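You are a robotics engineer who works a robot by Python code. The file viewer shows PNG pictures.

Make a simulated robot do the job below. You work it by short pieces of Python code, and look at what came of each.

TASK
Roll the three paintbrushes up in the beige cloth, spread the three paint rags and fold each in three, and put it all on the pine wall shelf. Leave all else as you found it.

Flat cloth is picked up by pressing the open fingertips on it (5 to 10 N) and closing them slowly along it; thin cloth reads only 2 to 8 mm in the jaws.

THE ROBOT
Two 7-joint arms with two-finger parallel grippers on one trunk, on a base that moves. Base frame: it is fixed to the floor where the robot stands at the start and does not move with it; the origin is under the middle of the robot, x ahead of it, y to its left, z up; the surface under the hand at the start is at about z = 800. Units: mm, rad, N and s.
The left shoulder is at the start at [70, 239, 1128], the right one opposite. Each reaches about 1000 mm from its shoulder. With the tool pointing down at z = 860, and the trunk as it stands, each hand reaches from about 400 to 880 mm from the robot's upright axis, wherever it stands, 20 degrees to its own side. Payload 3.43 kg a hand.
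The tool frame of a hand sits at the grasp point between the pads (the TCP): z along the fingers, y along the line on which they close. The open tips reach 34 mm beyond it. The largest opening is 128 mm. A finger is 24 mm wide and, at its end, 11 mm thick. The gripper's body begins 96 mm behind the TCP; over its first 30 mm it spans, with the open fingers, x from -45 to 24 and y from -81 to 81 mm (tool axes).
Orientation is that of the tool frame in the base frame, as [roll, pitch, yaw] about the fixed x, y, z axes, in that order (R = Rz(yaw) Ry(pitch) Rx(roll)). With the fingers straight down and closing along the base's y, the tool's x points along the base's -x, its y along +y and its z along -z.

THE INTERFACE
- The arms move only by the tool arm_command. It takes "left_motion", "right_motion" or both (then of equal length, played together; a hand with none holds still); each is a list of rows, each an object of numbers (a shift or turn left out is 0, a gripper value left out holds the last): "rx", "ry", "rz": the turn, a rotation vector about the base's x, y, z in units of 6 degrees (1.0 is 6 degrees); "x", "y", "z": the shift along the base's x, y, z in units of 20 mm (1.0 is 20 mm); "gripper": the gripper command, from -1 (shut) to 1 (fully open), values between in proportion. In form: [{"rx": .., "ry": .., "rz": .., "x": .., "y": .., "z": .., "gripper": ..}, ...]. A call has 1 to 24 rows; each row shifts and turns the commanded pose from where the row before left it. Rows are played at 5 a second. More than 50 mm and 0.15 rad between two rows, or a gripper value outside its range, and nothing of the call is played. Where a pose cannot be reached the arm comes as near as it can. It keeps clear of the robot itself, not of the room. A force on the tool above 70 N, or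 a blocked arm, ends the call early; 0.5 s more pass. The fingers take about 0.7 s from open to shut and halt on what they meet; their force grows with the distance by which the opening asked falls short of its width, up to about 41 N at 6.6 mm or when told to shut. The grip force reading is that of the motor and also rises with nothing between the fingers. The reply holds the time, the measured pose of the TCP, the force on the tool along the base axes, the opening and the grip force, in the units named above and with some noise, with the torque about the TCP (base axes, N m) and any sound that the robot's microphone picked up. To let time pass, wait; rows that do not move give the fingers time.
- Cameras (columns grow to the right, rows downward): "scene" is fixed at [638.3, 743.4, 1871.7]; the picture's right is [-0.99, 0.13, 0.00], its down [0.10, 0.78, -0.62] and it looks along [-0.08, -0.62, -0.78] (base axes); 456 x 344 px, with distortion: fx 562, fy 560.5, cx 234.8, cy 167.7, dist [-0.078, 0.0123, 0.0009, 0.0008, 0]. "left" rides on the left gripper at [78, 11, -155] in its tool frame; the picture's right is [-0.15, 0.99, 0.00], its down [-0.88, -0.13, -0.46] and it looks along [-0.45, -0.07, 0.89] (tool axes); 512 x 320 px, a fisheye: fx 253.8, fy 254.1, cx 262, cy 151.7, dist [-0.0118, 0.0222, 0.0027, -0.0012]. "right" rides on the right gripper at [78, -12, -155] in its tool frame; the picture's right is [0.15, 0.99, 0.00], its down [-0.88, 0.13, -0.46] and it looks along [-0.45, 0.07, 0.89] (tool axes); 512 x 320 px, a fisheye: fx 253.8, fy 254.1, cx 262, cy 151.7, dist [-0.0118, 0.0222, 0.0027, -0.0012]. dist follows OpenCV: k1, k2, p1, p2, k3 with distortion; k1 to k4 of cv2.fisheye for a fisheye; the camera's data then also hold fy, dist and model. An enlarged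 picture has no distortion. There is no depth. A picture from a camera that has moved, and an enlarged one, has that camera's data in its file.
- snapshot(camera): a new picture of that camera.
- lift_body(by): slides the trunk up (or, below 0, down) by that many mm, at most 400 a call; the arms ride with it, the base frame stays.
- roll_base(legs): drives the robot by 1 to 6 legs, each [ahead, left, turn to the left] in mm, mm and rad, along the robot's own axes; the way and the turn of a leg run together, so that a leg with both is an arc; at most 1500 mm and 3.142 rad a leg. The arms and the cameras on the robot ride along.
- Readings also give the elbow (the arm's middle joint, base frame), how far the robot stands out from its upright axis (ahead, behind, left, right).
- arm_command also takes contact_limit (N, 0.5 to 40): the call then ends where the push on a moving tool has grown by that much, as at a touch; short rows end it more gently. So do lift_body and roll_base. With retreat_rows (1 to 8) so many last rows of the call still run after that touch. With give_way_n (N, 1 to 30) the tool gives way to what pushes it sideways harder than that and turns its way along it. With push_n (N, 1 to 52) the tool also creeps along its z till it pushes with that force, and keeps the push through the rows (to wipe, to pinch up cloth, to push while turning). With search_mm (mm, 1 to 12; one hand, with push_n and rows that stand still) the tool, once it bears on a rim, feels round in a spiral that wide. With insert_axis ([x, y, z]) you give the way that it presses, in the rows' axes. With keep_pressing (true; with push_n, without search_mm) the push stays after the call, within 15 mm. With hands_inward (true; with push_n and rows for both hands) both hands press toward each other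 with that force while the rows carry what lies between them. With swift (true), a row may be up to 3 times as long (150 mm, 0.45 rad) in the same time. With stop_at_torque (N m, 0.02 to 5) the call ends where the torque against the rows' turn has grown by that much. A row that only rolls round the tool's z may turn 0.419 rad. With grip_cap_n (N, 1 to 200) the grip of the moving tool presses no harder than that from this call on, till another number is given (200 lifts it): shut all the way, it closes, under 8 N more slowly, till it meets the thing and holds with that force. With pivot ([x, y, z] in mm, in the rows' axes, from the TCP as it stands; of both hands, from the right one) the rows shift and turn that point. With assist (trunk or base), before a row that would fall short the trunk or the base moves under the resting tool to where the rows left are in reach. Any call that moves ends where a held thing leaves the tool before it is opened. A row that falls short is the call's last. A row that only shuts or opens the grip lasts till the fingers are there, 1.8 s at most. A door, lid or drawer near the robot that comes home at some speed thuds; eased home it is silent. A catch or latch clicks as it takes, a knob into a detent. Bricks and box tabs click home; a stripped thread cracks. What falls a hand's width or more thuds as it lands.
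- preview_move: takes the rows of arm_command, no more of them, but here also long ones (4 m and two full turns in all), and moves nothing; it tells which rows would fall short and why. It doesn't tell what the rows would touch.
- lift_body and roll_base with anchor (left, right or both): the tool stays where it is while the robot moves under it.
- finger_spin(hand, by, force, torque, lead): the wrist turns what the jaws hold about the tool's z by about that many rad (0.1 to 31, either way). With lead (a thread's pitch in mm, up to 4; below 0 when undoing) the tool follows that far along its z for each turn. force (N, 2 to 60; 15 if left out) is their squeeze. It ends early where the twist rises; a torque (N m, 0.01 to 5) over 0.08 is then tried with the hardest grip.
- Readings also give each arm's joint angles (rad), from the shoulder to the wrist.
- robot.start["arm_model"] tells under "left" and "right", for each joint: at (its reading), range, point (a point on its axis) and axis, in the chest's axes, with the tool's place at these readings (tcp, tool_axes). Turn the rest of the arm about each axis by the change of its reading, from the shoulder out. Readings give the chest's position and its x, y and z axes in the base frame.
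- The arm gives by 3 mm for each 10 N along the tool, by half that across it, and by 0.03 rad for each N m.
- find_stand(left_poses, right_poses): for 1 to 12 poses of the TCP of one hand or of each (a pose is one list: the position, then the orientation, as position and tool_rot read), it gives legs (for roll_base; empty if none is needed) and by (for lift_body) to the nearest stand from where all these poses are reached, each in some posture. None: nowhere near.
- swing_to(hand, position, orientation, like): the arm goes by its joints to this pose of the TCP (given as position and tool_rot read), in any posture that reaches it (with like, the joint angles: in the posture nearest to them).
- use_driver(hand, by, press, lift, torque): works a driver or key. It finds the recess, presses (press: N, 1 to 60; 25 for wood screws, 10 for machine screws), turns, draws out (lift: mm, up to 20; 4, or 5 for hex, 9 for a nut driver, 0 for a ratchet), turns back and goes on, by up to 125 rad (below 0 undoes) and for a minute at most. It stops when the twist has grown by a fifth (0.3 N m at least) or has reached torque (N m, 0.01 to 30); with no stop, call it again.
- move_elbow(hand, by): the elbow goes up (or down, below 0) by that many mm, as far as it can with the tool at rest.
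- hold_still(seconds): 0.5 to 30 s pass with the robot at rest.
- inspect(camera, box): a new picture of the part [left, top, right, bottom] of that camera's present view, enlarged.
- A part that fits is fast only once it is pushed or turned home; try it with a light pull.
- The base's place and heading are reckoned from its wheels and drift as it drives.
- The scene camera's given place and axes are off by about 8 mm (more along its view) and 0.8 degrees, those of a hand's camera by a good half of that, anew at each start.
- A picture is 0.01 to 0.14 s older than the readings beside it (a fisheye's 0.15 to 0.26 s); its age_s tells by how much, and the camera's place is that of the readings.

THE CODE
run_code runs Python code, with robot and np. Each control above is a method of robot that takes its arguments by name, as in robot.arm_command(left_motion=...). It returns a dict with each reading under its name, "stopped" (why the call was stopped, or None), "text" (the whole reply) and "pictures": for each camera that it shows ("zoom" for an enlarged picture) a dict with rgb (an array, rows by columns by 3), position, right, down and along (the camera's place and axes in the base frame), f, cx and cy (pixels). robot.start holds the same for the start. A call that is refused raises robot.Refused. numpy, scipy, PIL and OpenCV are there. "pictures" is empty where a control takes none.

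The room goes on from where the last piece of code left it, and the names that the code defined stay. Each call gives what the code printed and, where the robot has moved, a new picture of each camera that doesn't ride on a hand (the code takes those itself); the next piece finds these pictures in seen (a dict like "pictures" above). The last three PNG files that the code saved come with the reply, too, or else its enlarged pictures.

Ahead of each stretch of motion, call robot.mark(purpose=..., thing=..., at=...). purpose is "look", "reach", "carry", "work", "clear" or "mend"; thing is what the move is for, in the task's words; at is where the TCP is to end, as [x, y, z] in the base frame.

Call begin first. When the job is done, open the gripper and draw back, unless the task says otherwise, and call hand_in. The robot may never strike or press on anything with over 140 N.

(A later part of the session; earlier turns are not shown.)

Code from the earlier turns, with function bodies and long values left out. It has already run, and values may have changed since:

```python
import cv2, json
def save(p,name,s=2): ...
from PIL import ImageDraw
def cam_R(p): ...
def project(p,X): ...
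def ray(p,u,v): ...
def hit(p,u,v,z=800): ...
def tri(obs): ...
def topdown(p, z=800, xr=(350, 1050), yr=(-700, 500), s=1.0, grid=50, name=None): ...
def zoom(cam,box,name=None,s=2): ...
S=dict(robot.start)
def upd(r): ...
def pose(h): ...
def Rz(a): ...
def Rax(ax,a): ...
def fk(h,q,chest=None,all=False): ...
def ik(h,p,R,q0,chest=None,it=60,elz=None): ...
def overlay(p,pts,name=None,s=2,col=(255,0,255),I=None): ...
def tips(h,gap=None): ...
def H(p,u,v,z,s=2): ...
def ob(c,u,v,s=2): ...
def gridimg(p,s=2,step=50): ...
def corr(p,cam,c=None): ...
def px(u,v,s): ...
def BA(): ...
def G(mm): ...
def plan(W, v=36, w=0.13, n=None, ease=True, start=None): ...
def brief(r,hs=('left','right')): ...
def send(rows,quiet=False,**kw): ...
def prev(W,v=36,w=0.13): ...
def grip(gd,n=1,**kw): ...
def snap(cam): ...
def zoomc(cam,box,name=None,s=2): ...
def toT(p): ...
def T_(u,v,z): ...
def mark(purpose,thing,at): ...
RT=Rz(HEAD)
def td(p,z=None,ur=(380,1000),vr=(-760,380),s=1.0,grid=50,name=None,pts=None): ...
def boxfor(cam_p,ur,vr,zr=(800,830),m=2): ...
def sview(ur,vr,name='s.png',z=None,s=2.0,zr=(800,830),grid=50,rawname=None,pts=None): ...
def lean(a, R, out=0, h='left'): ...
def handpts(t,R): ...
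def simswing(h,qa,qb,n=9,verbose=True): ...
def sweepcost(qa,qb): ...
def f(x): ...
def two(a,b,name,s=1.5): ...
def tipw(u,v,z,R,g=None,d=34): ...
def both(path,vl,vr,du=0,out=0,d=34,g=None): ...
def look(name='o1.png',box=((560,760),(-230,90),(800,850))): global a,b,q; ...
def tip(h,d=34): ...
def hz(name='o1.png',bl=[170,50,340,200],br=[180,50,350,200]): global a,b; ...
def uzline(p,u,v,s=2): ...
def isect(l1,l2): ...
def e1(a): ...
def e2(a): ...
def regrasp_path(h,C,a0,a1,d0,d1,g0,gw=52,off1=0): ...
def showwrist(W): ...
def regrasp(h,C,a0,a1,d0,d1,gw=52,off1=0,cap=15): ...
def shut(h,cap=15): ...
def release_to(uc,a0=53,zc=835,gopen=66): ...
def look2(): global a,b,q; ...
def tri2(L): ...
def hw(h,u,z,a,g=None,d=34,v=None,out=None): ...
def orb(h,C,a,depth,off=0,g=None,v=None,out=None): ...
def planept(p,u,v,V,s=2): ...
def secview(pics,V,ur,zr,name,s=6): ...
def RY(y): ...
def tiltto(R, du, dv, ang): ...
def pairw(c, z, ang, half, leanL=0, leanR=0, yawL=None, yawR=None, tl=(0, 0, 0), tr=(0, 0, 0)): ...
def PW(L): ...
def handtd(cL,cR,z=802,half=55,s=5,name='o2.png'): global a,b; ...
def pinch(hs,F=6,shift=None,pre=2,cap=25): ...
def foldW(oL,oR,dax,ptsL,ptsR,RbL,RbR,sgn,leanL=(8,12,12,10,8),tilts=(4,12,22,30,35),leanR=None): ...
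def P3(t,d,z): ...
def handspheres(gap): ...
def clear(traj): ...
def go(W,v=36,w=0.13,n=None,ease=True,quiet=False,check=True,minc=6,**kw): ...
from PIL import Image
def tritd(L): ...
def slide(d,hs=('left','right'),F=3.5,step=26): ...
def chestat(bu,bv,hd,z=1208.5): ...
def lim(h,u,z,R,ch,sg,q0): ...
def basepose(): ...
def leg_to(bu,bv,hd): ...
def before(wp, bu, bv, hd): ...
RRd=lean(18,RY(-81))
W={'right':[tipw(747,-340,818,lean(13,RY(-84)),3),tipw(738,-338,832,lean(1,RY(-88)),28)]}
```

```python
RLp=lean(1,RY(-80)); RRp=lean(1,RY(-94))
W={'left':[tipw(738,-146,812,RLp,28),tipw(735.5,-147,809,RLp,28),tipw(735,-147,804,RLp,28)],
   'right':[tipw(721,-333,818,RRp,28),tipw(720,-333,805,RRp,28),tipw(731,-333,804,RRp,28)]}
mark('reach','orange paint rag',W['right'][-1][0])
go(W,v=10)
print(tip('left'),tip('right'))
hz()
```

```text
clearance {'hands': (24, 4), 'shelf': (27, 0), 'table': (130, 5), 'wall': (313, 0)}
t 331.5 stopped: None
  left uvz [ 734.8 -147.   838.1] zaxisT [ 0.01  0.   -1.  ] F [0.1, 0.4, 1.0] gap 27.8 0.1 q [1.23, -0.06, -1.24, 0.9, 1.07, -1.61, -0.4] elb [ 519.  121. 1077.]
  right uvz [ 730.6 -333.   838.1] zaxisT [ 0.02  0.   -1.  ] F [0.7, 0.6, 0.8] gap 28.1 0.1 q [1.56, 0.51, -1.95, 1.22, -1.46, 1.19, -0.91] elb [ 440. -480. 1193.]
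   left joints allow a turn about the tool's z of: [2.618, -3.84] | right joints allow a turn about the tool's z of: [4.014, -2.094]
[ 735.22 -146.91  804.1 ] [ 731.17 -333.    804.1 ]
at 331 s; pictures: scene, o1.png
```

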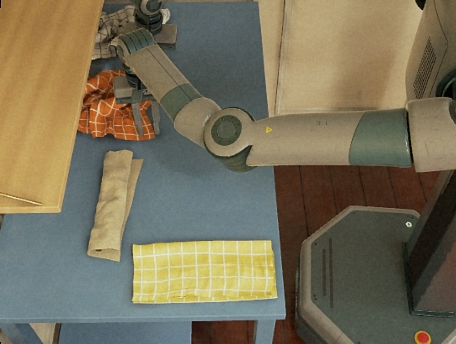

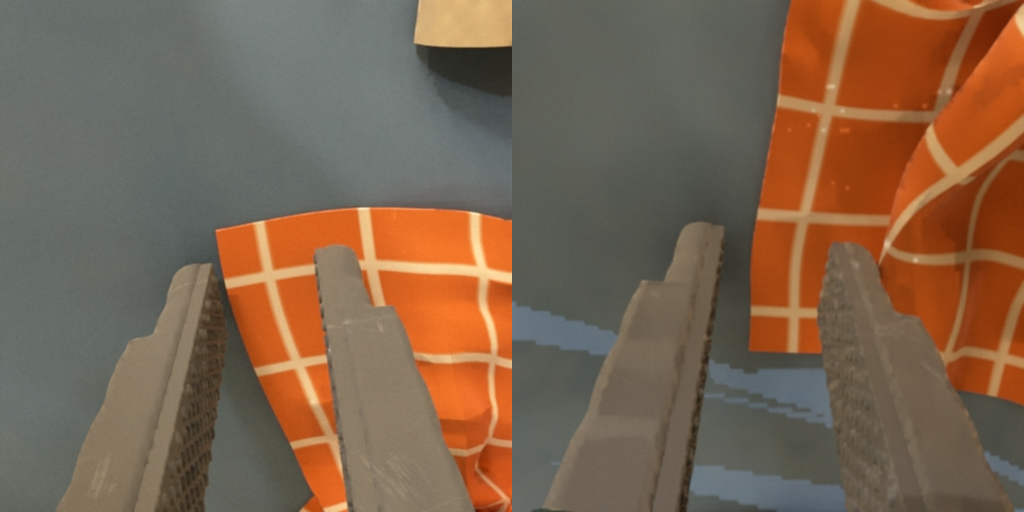

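```python
go({'right':[tipw(735,-333,803.5,RRp,28)],'left':[tipw(735.5,-147,803.5,RLp,28)]},n=1,quiet=True)
r=pinch(['left','right'],F=8)
print(tip('left'),tip('right'))
hz()
```

```text
t 334.6 stopped: None
  left uvz [ 734.5 -147.4  835.9] zaxisT [ 0.02 -0.   -1.  ] F [-1.0, -0.1, 8.1] gap 0.0 28.1 q [1.22, -0.06, -1.24, 0.91, 1.06, -1.6, -0.4] elb [ 518.  122. 1074.]
  right uvz [ 734.8 -332.5  835.1] zaxisT [ 0.03  0.   -1.  ] F [1.5, 0.4, 7.0] gap 0.0 13.8 q [1.55, 0.5, -1.94, 1.2, -1.46, 1.18, -0.92] elb [ 442. -476. 1190.]
   left joints allow a turn about the tool's z of: [2.618, -3.84] | right joints allow a turn about the tool's z of: [4.014, -1.92]
[ 735.3  -147.46  801.91] [ 735.7  -332.45  801.11]
at 335 s; pictures: scene, o1.png
```

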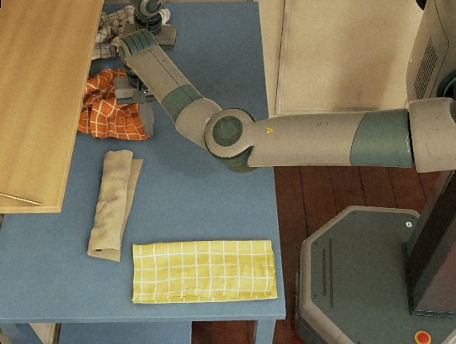

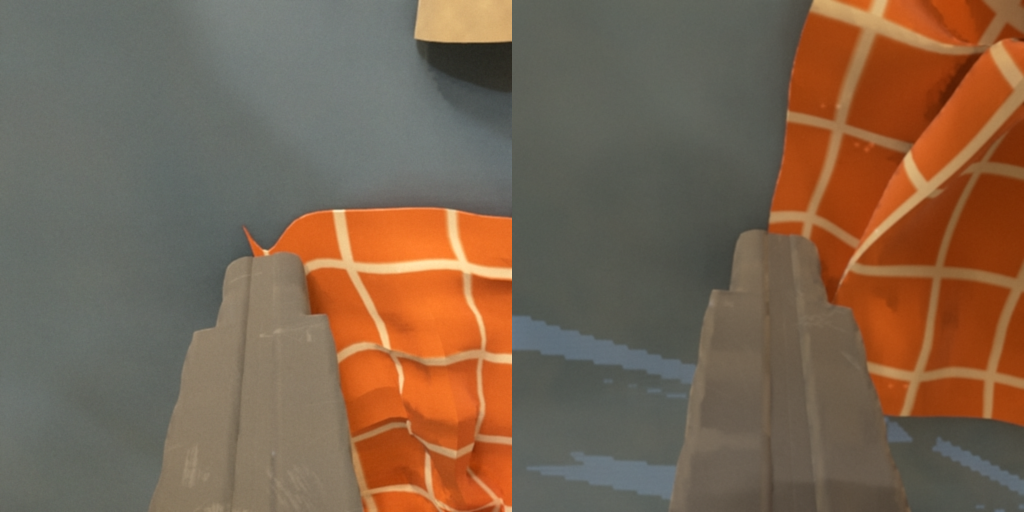

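```python
W={'left':[tipw(733,-147,822,RLp,0)],'right':[tipw(735,-333,818,RRp,0)]}
mark('mend','orange paint rag',W['right'][-1][0])
go(W,n=2)
print(tip('left'),tip('right'))
handtd((750,-140),(755,-330),half=55,s=5)
hz()
```

```text
clearance {'hands': (27, 1), 'shelf': (38, 2), 'table': (127, 0), 'wall': (319, 1)}
t 335.4 stopped: stopped in row 2 (left hand): the held thing left the tool; the commanded pose is now the measured one
  left uvz [ 732.  -146.5  851.8] zaxisT [ 0.02 -0.   -1.  ] F [0.2, 0.5, 0.1] gap 0.0 28.3 q [1.24, -0.05, -1.23, 0.94, 1.07, -1.64, -0.38] elb [ 521.  126. 1080.]
  right uvz [ 733.8 -333.   847.9] zaxisT [ 0.01  0.   -1.  ] F [0.6, 0.6, 0.7] gap 0.0 14.3 q [1.57, 0.51, -1.94, 1.21, -1.45, 1.22, -0.92] elb [ 442. -478. 1197.]
   left joints allow a turn about the tool's z of: [2.618, -3.665] | right joints allow a turn about the tool's z of: [4.014, -1.92] | stopped in row 2 (left hand): the held thing left the tool; the commanded pose is now the measured one
[ 732.53 -146.5   817.8 ] [ 734.11 -332.94  813.9 ]
at 335 s; pictures: scene, o2.png, o1.png
```

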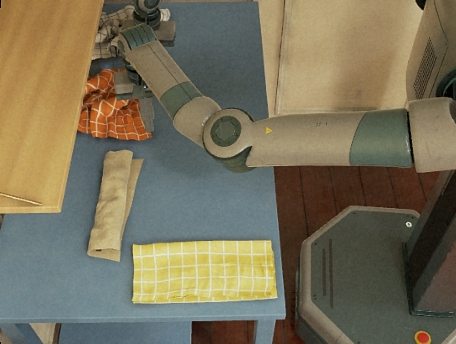

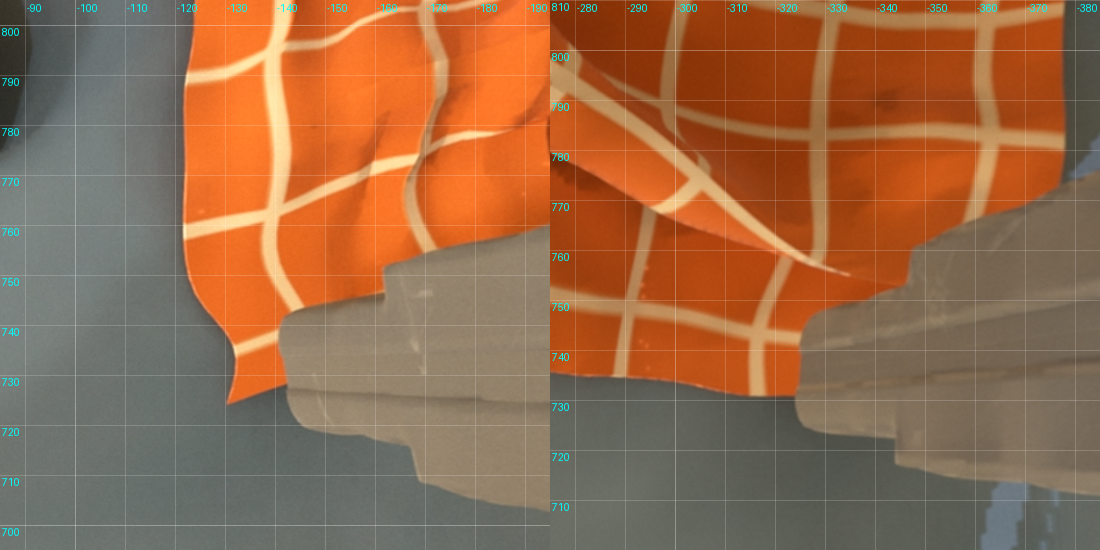

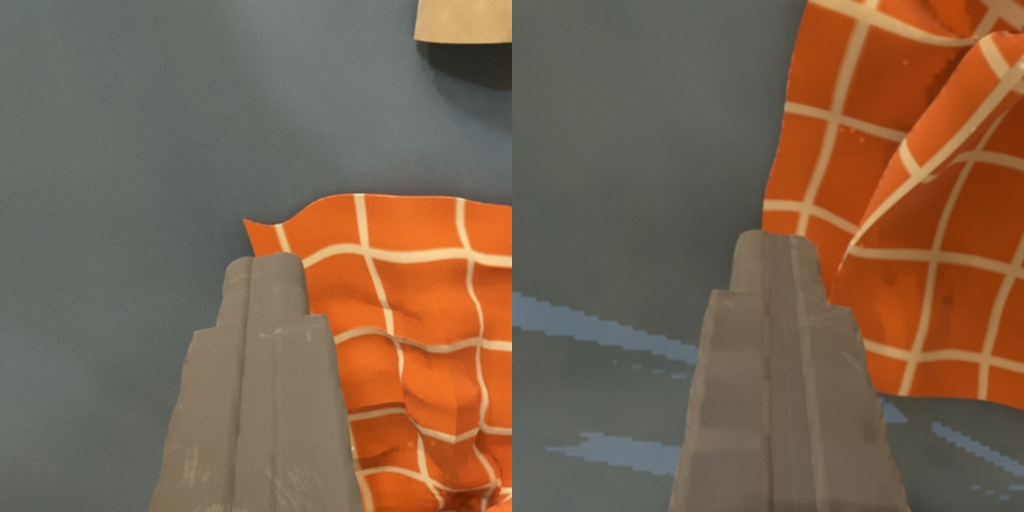

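```python
RLp=RY(-79); RRp=lean(-0.5,RY(-90))
W={'left':[tipw(742,-147,821,RLp,29),tipw(746,-147,817,RLp,29)],'right':[tipw(722,-340,815,RRp,28),tipw(721,-342,802.3,RRp,28)]}
mark('mend','orange paint rag',T_(680,-342,836))
go(W,n=4,quiet=True,grip_cap_n=200)
send({'right':[dict(x=0.)]*1},push_n=4)
slide({'right':np.array([-45,-4.])},hs=('right',),F=4,step=14)
print(tip('right'))
handtd((750,-140),(725,-335),half=55,s=5)
hz()
```

```text
t 337.2 stopped: None
  right uvz [ 721.3 -341.9  835.8] zaxisT [-0.01  0.   -1.  ] F [0.6, 0.9, 3.3] gap 28.1 0.0 q [1.55, 0.53, -1.94, 1.23, -1.45, 1.22, -0.99] elb [ 435. -487. 1191.]
   right joints allow a turn about the tool's z of: [4.014, -1.92]
t 339.1 stopped: None
  right uvz [ 676.7 -345.9  835.6] zaxisT [-0.01  0.   -1.  ] F [1.6, 0.7, 4.0] gap 28.1 0.7 q [1.58, 0.63, -1.96, 1.44, -1.51, 1.19, -0.87] elb [ 412. -521. 1199.]
   right joints allow a turn about the tool's z of: [3.84, -2.094]
[ 676.55 -345.76  801.6 ]
at 339 s; pictures: scene, o2.png, o1.png
```

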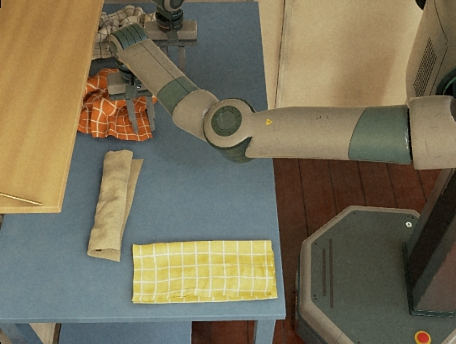

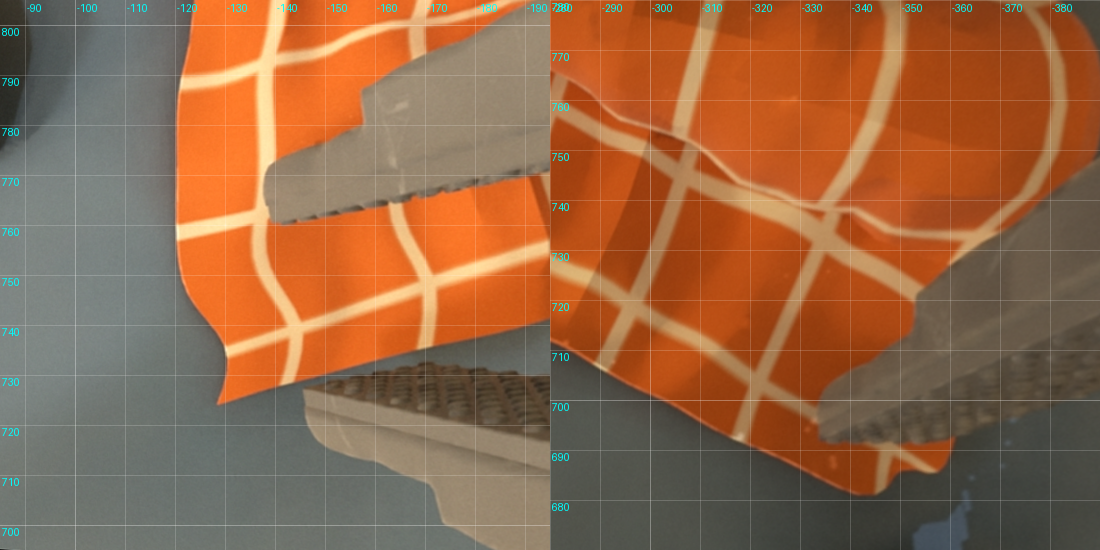

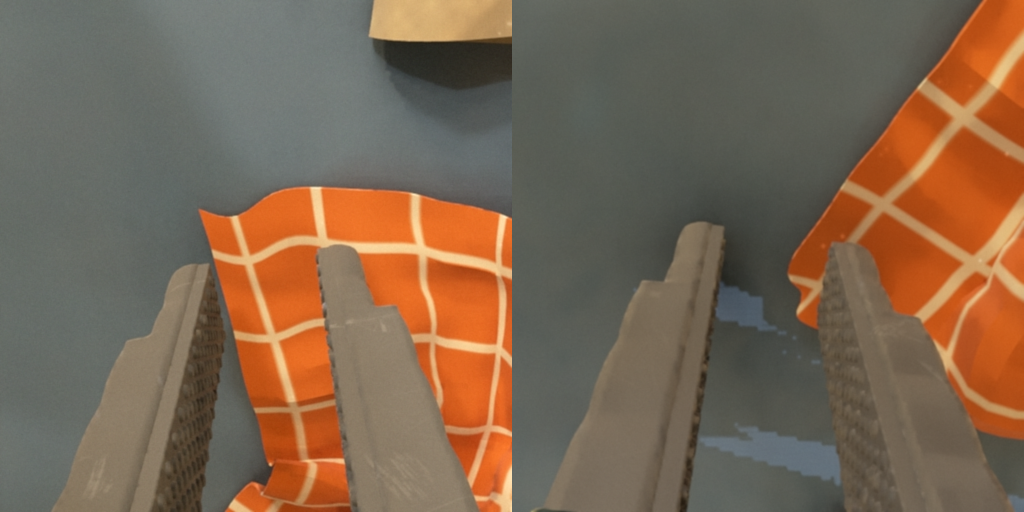

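```python
RLp=RY(-77); RRp=RY(-115)
W={'left':[tipw(745.5,-145,818,RLp,28),tipw(745.5,-144,815,RLp,28),tipw(745.5,-144,806,RLp,28)],
   'right':[tipw(677,-346,813,RY(-94),28),tipw(697,-345,815,RRp,28),tipw(698,-345,806,RRp,28)]}
mark('reach','orange paint rag',W['right'][-1][0])
go(W,v=14)
print(tip('left'),tip('right'))
hz()
```

```text
clearance {'hands': (27, 1), 'shelf': (22, 0), 'table': (129, 0), 'wall': (295, 5)}
t 340.8 stopped: None
  left uvz [ 745.6 -144.1  840.5] zaxisT [-0.   -0.01 -1.  ] F [-0.2, 0.6, 0.8] gap 29.1 0.0 q [1.24, -0.08, -1.21, 0.83, 1.07, -1.61, -0.4] elb [ 518.  114. 1081.]
  right uvz [ 697.9 -345.3  838.8] zaxisT [-0.01  0.   -1.  ] F [1.1, 0.8, 1.3] gap 28.1 0.0 q [1.57, 0.59, -1.94, 1.35, -1.48, 1.21, -0.5] elb [ 423. -507. 1197.]
   left joints allow a turn about the tool's z of: [2.618, -3.665] | right joints allow a turn about the tool's z of: [3.491, -2.443]
[ 745.59 -144.23  806.5 ] [ 697.67 -345.25  804.8 ]
at 341 s; pictures: scene, o1.png
```

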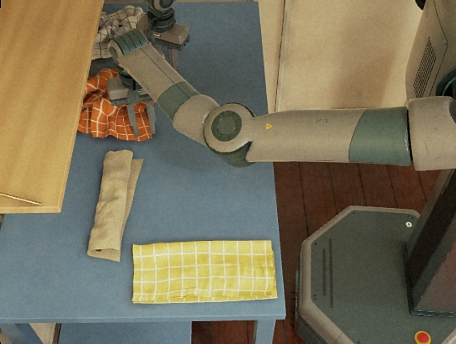

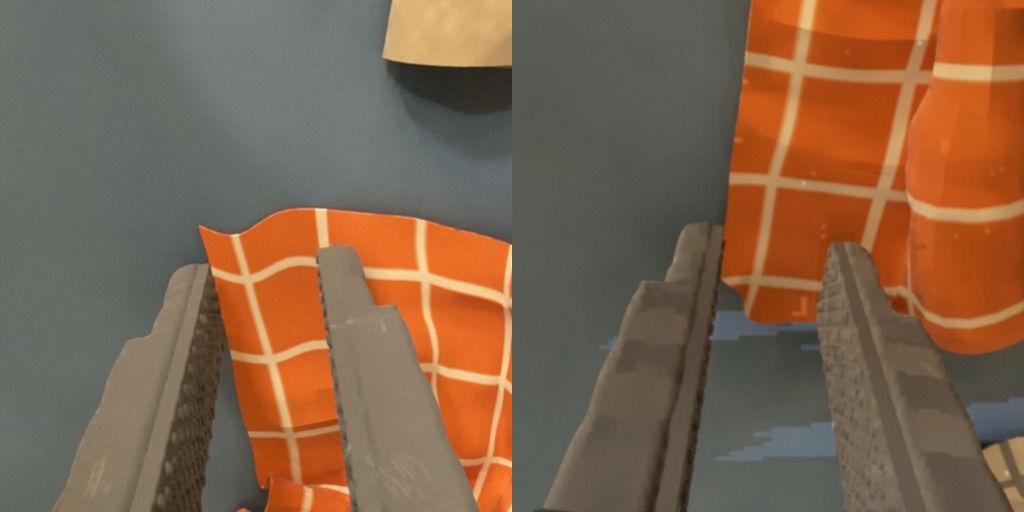

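```python
go({'right':[tipw(702.5,-346.5,806,lean(.5,RRp),28),tipw(702.7,-346.5,803,lean(.5,RRp),28)],'left':[tipw(746,-144,805,RLp,28),tipw(746,-144,803,RLp,28)]},n=2,quiet=True)
r=pinch(['left','right'],F=7)
print(tip('left'),tip('right'))
hz()
```

```text
t 350.1 stopped: None
  left uvz [ 745.2 -144.2  836. ] zaxisT [ 0.  0. -1.] F [-1.2, 0.2, 6.5] gap 1.6 26.2 q [1.24, -0.09, -1.22, 0.81, 1.06, -1.6, -0.42] elb [ 516.  109. 1080.]
  right uvz [ 702.6 -346.2  835.5] zaxisT [ 0.01 -0.   -1.  ] F [-0.6, 0.5, 7.2] gap 0.0 8.0 q [1.56, 0.58, -1.94, 1.33, -1.5, 1.2, -0.49] elb [ 424. -505. 1193.]
   left joints allow a turn about the tool's z of: [2.618, -3.665] | right joints allow a turn about the tool's z of: [3.491, -2.443]
[ 745.25 -144.09  802.  ] [ 702.96 -346.31  801.5 ]
at 350 s; pictures: scene, o1.png
```

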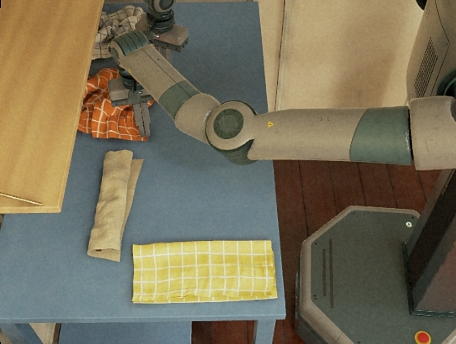

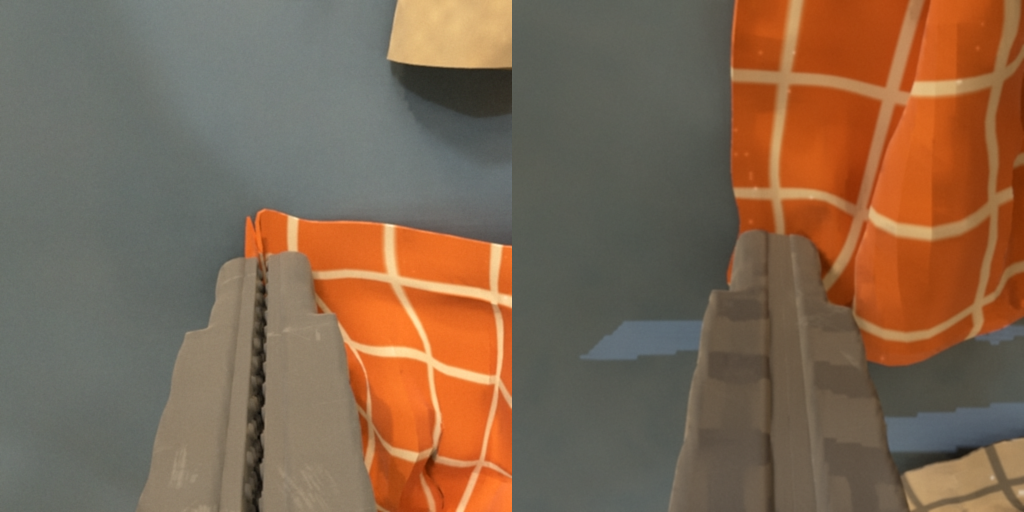

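```python
W={'right':[tipw(703,-346,812,RRp,3),tipw(705,-341,820,RRp,36)]}
mark('mend','orange paint rag',W['right'][-1][0])
go(W,n=3,grip_cap_n=200)
print(tip('right'))
bz=zoomc('right',[200,70,340,210],'o1.png',2)
td(bz,802,(660,770),(-400,-290),7,10,'o2.png')
```

```text
clearance {'hands': (43, 3), 'shelf': (63, 3), 'table': (128, 0), 'wall': (294, 0)}
t 351.3 stopped: None
  right uvz [ 704.5 -340.9  851.5] zaxisT [ 0. -0. -1.] F [0.5, 0.7, 1.0] gap 35.6 0.0 q [1.58, 0.58, -1.93, 1.34, -1.48, 1.23, -0.5] elb [ 425. -503. 1202.]
   right joints allow a turn about the tool's z of: [3.491, -2.443]
[ 704.51 -340.94  817.5 ]
at 351 s; pictures: scene, o1.png, o2.png
```

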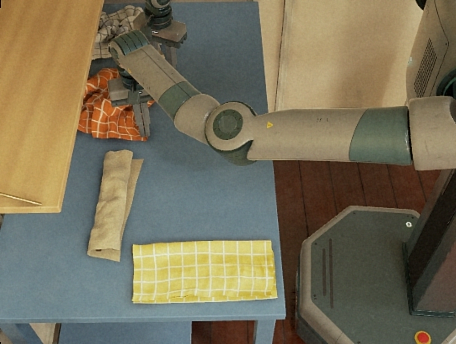

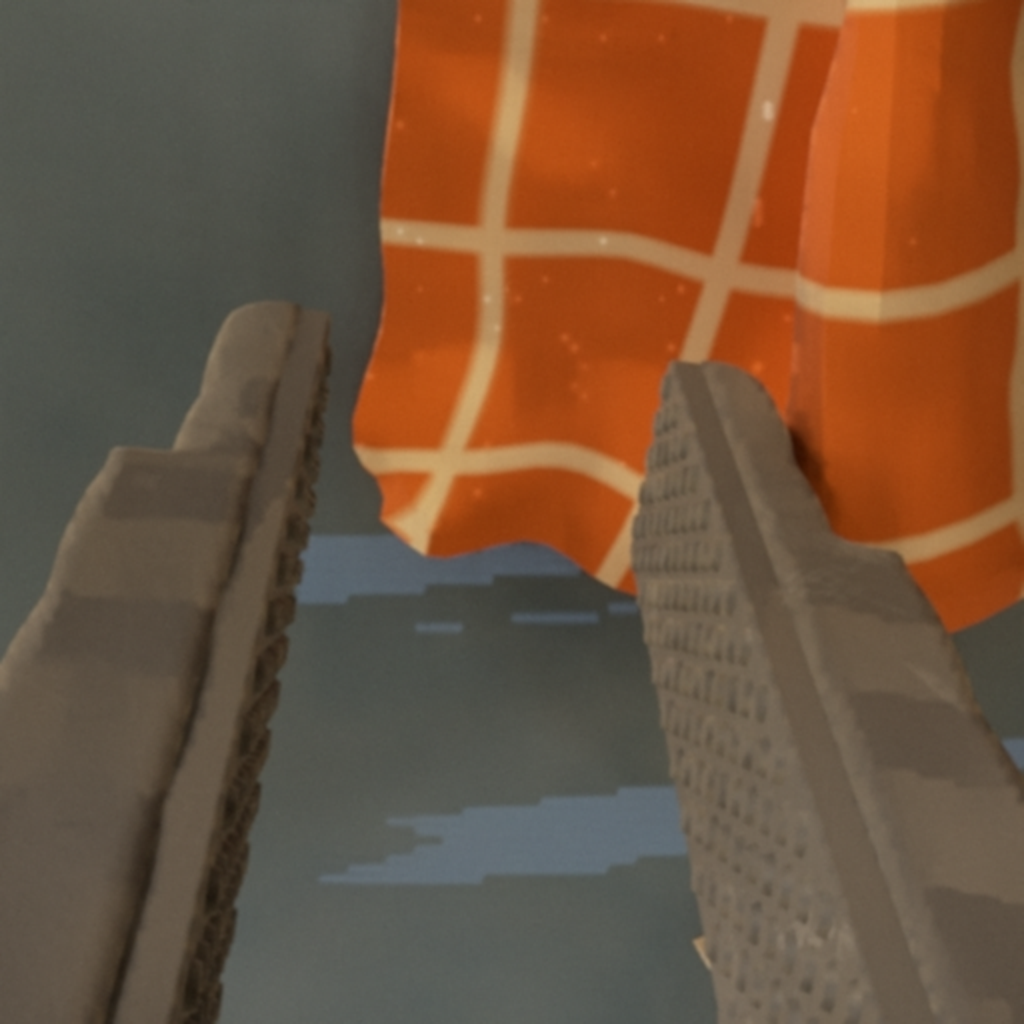

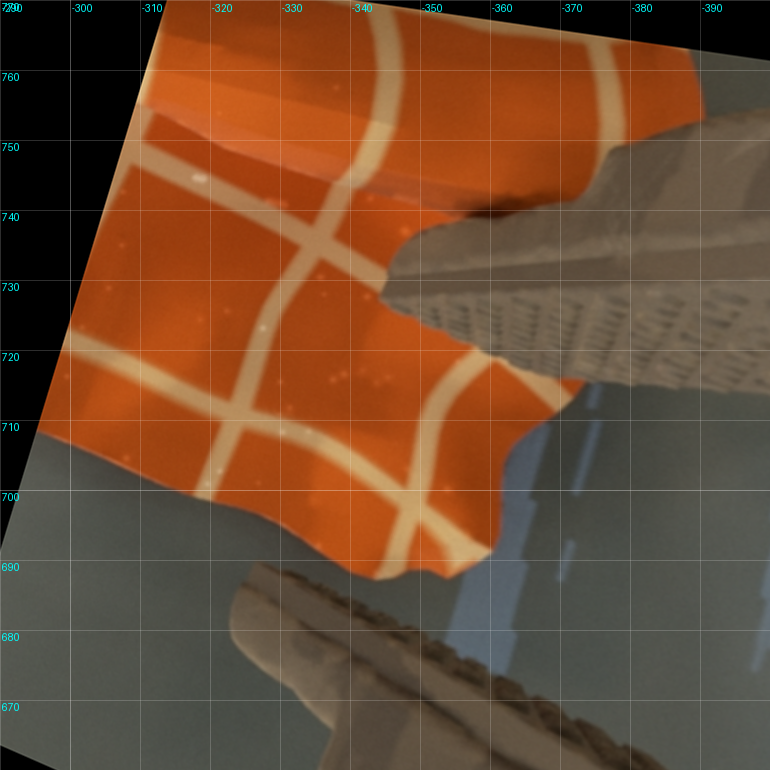

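```python
RRp=RY(-113)
W={'right':[tipw(713,-338.5,812,RRp,35),tipw(714,-338.5,803.5,RRp,35)]}
mark('mend','orange paint rag',W['right'][-1][0])
go(W,n=3,quiet=True)
r=pinch(['right'],F=8,pre=3)
print(tip('right'))
hz()
```

```text
t 355.2 stopped: None
  right uvz [ 714.2 -338.5  835.4] zaxisT [ 0.01  0.01 -1.  ] F [1.9, 0.4, 8.2] gap 2.1 25.8 q [1.55, 0.55, -1.92, 1.28, -1.48, 1.2, -0.55] elb [ 430. -495. 1189.]
   right joints allow a turn about the tool's z of: [3.491, -2.443]
[ 714.54 -338.3   801.4 ]
at 355 s; pictures: scene, o1.png
```

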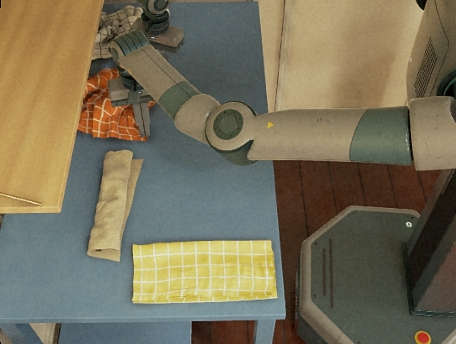

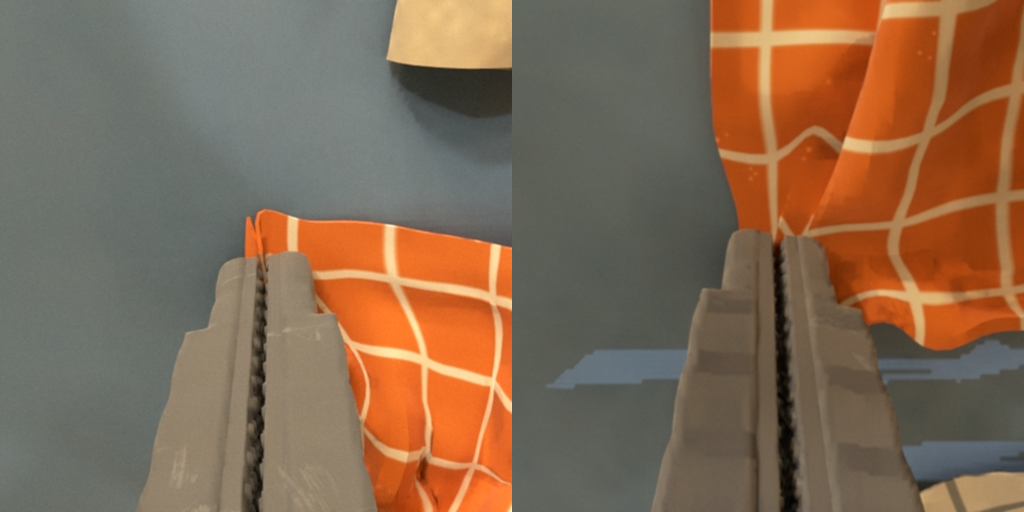

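```python
def simq(W,**k):
    rows,traj=plan(W,**k); out={}
    for h,(ps,Rs,gs) in traj.items():
        q=np.array(S[h+'_joint angles']); el=[]; em=0
        for p,i in zip(ps,range(len(ps))):
            q,e,er,pts=ik(h,p,Rs[i],q,it=25); el.append(toT(pts[3])); em=max(em,e)
        el=np.array(el); out[h]=dict(err=round(em,1),elv=(el[:,1].min().round(),el[:,1].max().round()),elzmin=el[:,2].min().round(),q=np.round(q,2).tolist())
    print(clear(traj),len(ps)-1,out)
L=[pairw((712,-242),850,-10,100,yawL=-85,yawR=-110),pairw((660,-244),950,-20,105,leanL=3,leanR=3),pairw((612,-245),1060,-45,110,leanL=8,leanR=4),pairw((590,-245),1160,-72,112,leanL=12,leanR=2),pairw((588,-245),1228,-88,113,leanL=14)]
W=PW(L); simq(W); prev(W)
```

```text
{'hands': (12, 17), 'shelf': (23, 0), 'table': (128, 0), 'wall': (297, 8)} 17 {'left': {'err': np.float64(0.0), 'elv': (np.float64(24.0), np.float64(151.0)), 'elzmin': np.float64(1082.0), 'q': [1.9, -0.3, -1.18, 0.67, 1.32, -1.88, -2.05]}, 'right': {'err': np.float64(0.0), 'elv': (np.float64(-592.0), np.float64(-491.0)), 'elzmin': np.float64(1186.0), 'q': [2.35, 0.7, -1.79, 1.93, -0.91, 1.65, 1.05]}}
every row is in reach
at 355 s; pictures: scene
```

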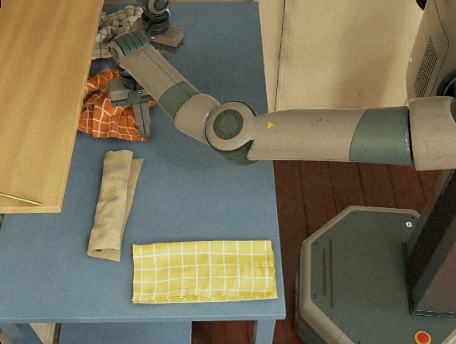

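```python
L=[pairw((712,-242),850,-10,100,yawL=-85,yawR=-110),pairw((660,-246),950,-20,105,leanL=3,leanR=3),
   pairw((612,-255),1060,-45,110,leanL=5,leanR=4,tl=(0,1,3),tr=(0,1,3)),pairw((590,-272),1160,-72,112,leanL=7,leanR=3,tl=(0,1,7),tr=(0,1,7)),
   pairw((588,-285),1228,-88,113,leanL=8,leanR=2,tl=(0,1,10),tr=(0,1,10))]
W=PW(L); simq(W)
mark('work','orange paint rag',W['left'][-1][0])
go(W,v=30,w=0.11)
p=snap('scene'); save(p,'a.png',3)
two(snap('left'),snap('right'),'b.png',1.5)
```

```text
{'hands': (41, 1), 'shelf': (23, 0), 'table': (128, 0), 'wall': (296, 7)} 17 {'left': {'err': np.float64(0.0), 'elv': (np.float64(-1.0), np.float64(149.0)), 'elzmin': np.float64(1082.0), 'q': [1.91, -0.37, -1.09, 0.45, 1.37, -1.79, -2.14]}, 'right': {'err': np.float64(0.0), 'elv': (np.float64(-589.0), np.float64(-491.0)), 'elzmin': np.float64(1186.0), 'q': [2.39, 0.69, -1.83, 1.96, -1.0, 1.75, 1.05]}}
clearance {'hands': (40, 1), 'shelf': (23, 0), 'table': (128, 0), 'wall': (296, 9)}
t 359.8 stopped: None
  left uvz [ 696.8 -275.3 1257.4] zaxisT [ 0.14 -0.17 -0.98] F [-0.5, 0.5, -0.8] gap 1.6 25.6 q [1.91, -0.33, -1.14, 0.54, 1.44, -1.78, -2.08] elb [ 471.   13. 1353.]
  right uvz [ 474.2 -283.6 1258.1] zaxisT [ 0.03 -0.17 -0.99] F [1.3, 0.8, 0.6] gap 2.1 25.1 q [2.39, 0.69, -1.82, 1.97, -1.0, 1.75, 1.06] elb [ 290. -531. 1459.]
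   left joints allow a turn about the tool's z of: [0.873, -5.061] | right joints allow a turn about the tool's z of: [2.269, -4.189]
at 361 s; pictures: scene, a.png, b.png
```

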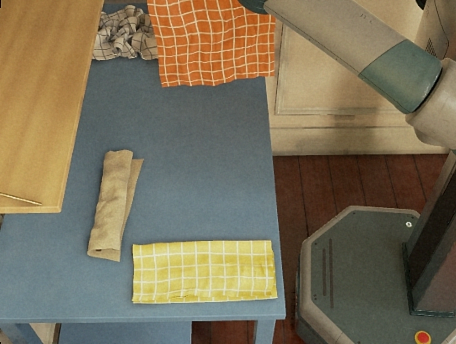

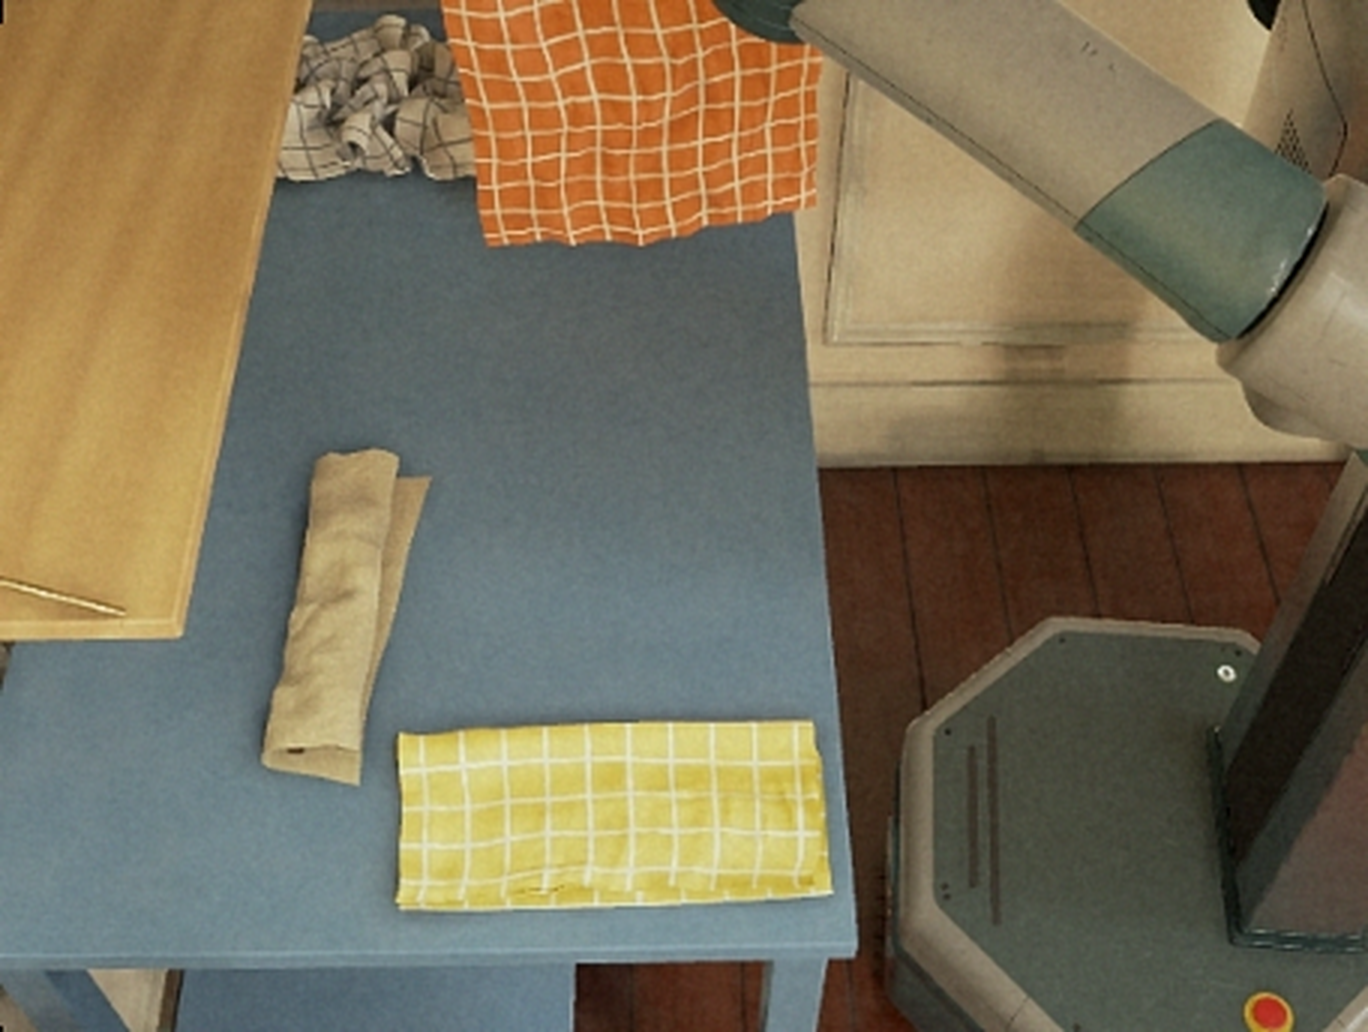

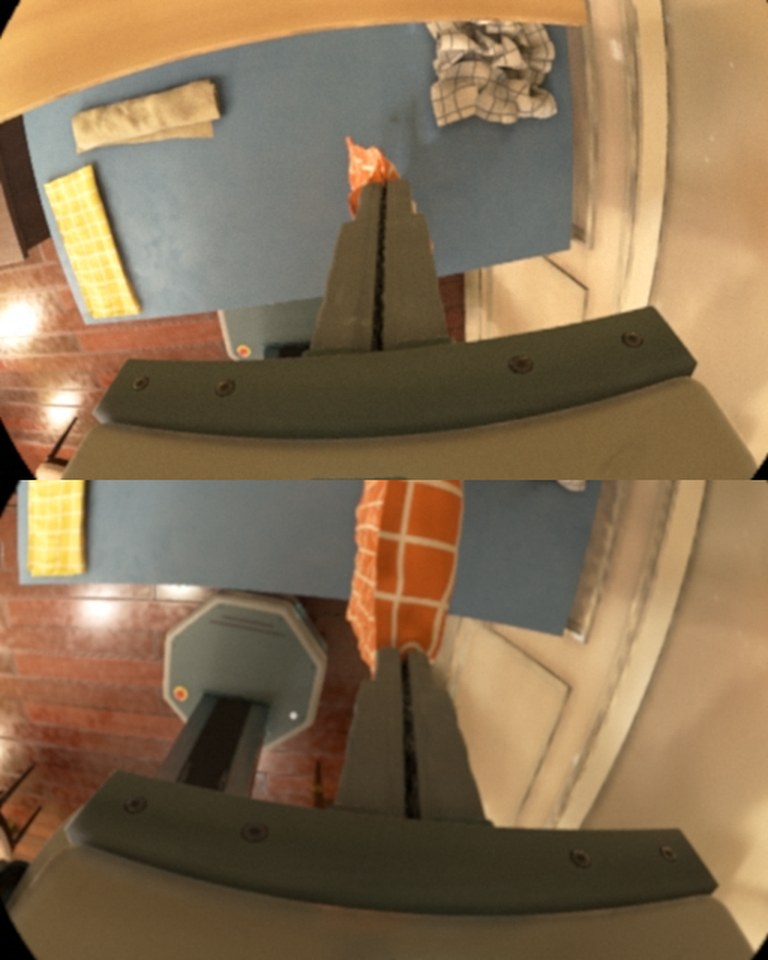

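```python
def vplane(p,v0,ur,zr,s=2,name=None):
    us=np.arange(ur[1],ur[0],-1/s); zs=np.arange(zr[1],zr[0],-1/s)
    Z,U=np.meshgrid(zs,us,indexing='ij')
    X=RT.apply(np.stack([U,np.full_like(U,v0),Z],-1).reshape(-1,3)).reshape(U.shape+(3,))
    uv=project(p,X).astype(np.float32)
    I=Image.fromarray(cv2.remap(p['rgb'],uv[...,0],uv[...,1],cv2.INTER_CUBIC)); D=ImageDraw.Draw(I,'RGBA')
    for u in range(int(np.ceil(ur[0]/50)*50),ur[1]+1,50):
        c=(ur[1]-u)*s; D.line([(c,0),(c,I.height)],fill=(0,255,255,70)); D.text((c+2,2),str(u),fill=(0,255,255,255))
    for z in range(int(np.ceil(zr[0]/50)*50),zr[1]+1,50):
        r=(zr[1]-z)*s; D.line([(0,r),(I.width,r)],fill=(0,255,255,70)); D.text((2,r+2),str(z),fill=(0,255,255,255))
    if name: I.save(name)
    return I
q=zoomc('scene',[140,0,290,100]); vplane(q,-283,(370,780),(780,1130),2.5,'s.png')
bz=zoomc('right',[190,0,350,160]); az=zoomc('left',[190,50,330,190]); Image.fromarray(np.hstack([az['rgb'],bz['rgb']])).save('o1.png')
print(tip('left'),tip('right'))
```

```text
[ 701.52 -281.12 1224.24] [ 475.07 -289.37 1224.6 ]
at 362 s; pictures: s.png, o1.png
```

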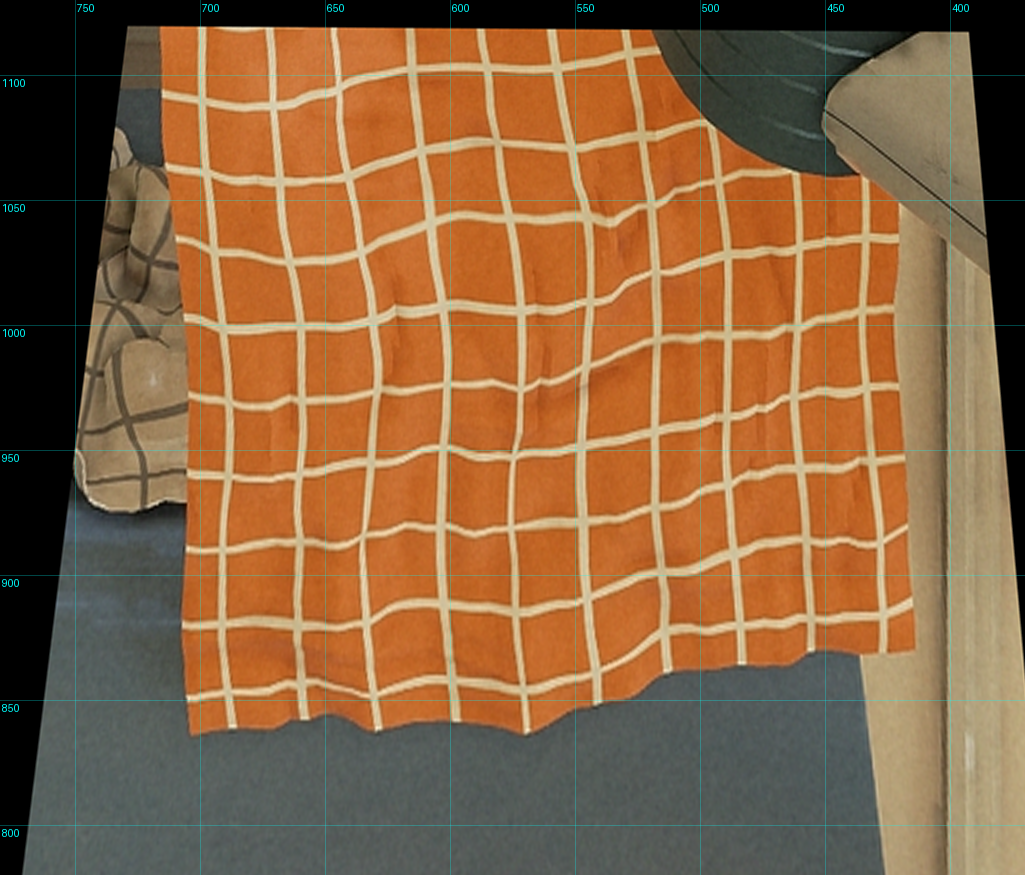

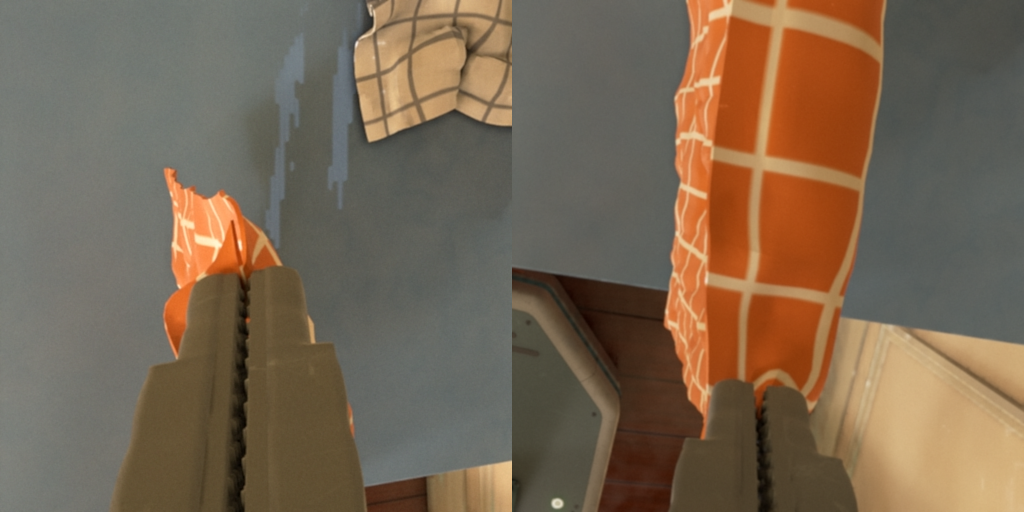

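```python
def layw(uL,vL,zL,uR,vR,zR,t,lL=8,lR=1,yaw=-180):
    return (tipw(uL,vL,zL,tiltto(lean(lL,RY(yaw)),0,1,t)),tipw(uR,vR,zR,tiltto(lean(lR,RY(yaw)),0,1,t)))
L=[layw(714,-282,1196,481,-284,1180,10,9,3),layw(714,-255,1158,481,-258,1143,12,9,3),layw(712,-100,1003,478,-107,992,18,10,2),
   layw(710,40,868,475,28,864,18,9,1),layw(709,95,822,474,81,821,15,8,0),layw(709,118,809,474,103,808,12,7,0)]
W=PW(L); simq(W)
mark('work','orange paint rag',W['left'][-1][0])
go(W,v=28,w=0.11)
q=sview((400,780),(-330,220),'s.png',s=2)
hz(bl=[130,30,400,230],br=[140,0,410,200])
print(tip('left'),tip('right'))
```

```text
{'hands': (46, 10), 'shelf': (36, 15), 'table': (115, 19), 'wall': (362, 0)} 19 {'left': {'err': np.float64(0.0), 'elv': (np.float64(3.0), np.float64(437.0)), 'elzmin': np.float64(1069.0), 'q': [1.13, 0.7, -1.26, 1.64, 1.25, -1.37, -2.15]}, 'right': {'err': np.float64(0.0), 'elv': (np.float64(-534.0), np.float64(-136.0)), 'elzmin': np.float64(1237.0), 'q': [1.68, -0.33, -2.07, 1.55, -1.41, 1.25, 1.7]}}
clearance {'hands': (46, 1), 'shelf': (36, 19), 'table': (115, 24), 'wall': (362, 0)}
t 367.9 stopped: None
  left uvz [704.3 127.9 844. ] zaxisT [ 0.12 -0.21 -0.97] F [-1.2, -0.1, 3.6] gap 1.6 25.5 q [1.14, 0.72, -1.28, 1.67, 1.26, -1.36, -2.13] elb [ 463.  442. 1076.]
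  right uvz [473.5 109.7 840.7] zaxisT [-0.   -0.21 -0.98] F [1.9, 1.4, 0.7] gap 2.1 25.0 q [1.65, -0.3, -2.03, 1.57, -1.46, 1.3, 1.73] elb [ 486. -144. 1226.]
   left joints allow a turn about the tool's z of: [0.873, -5.585] | right joints allow a turn about the tool's z of: [1.222, -4.712]
[708.45 120.86 811.  ] [473.44 102.61 807.44]
at 368 s; pictures: scene, s.png, o1.png
```

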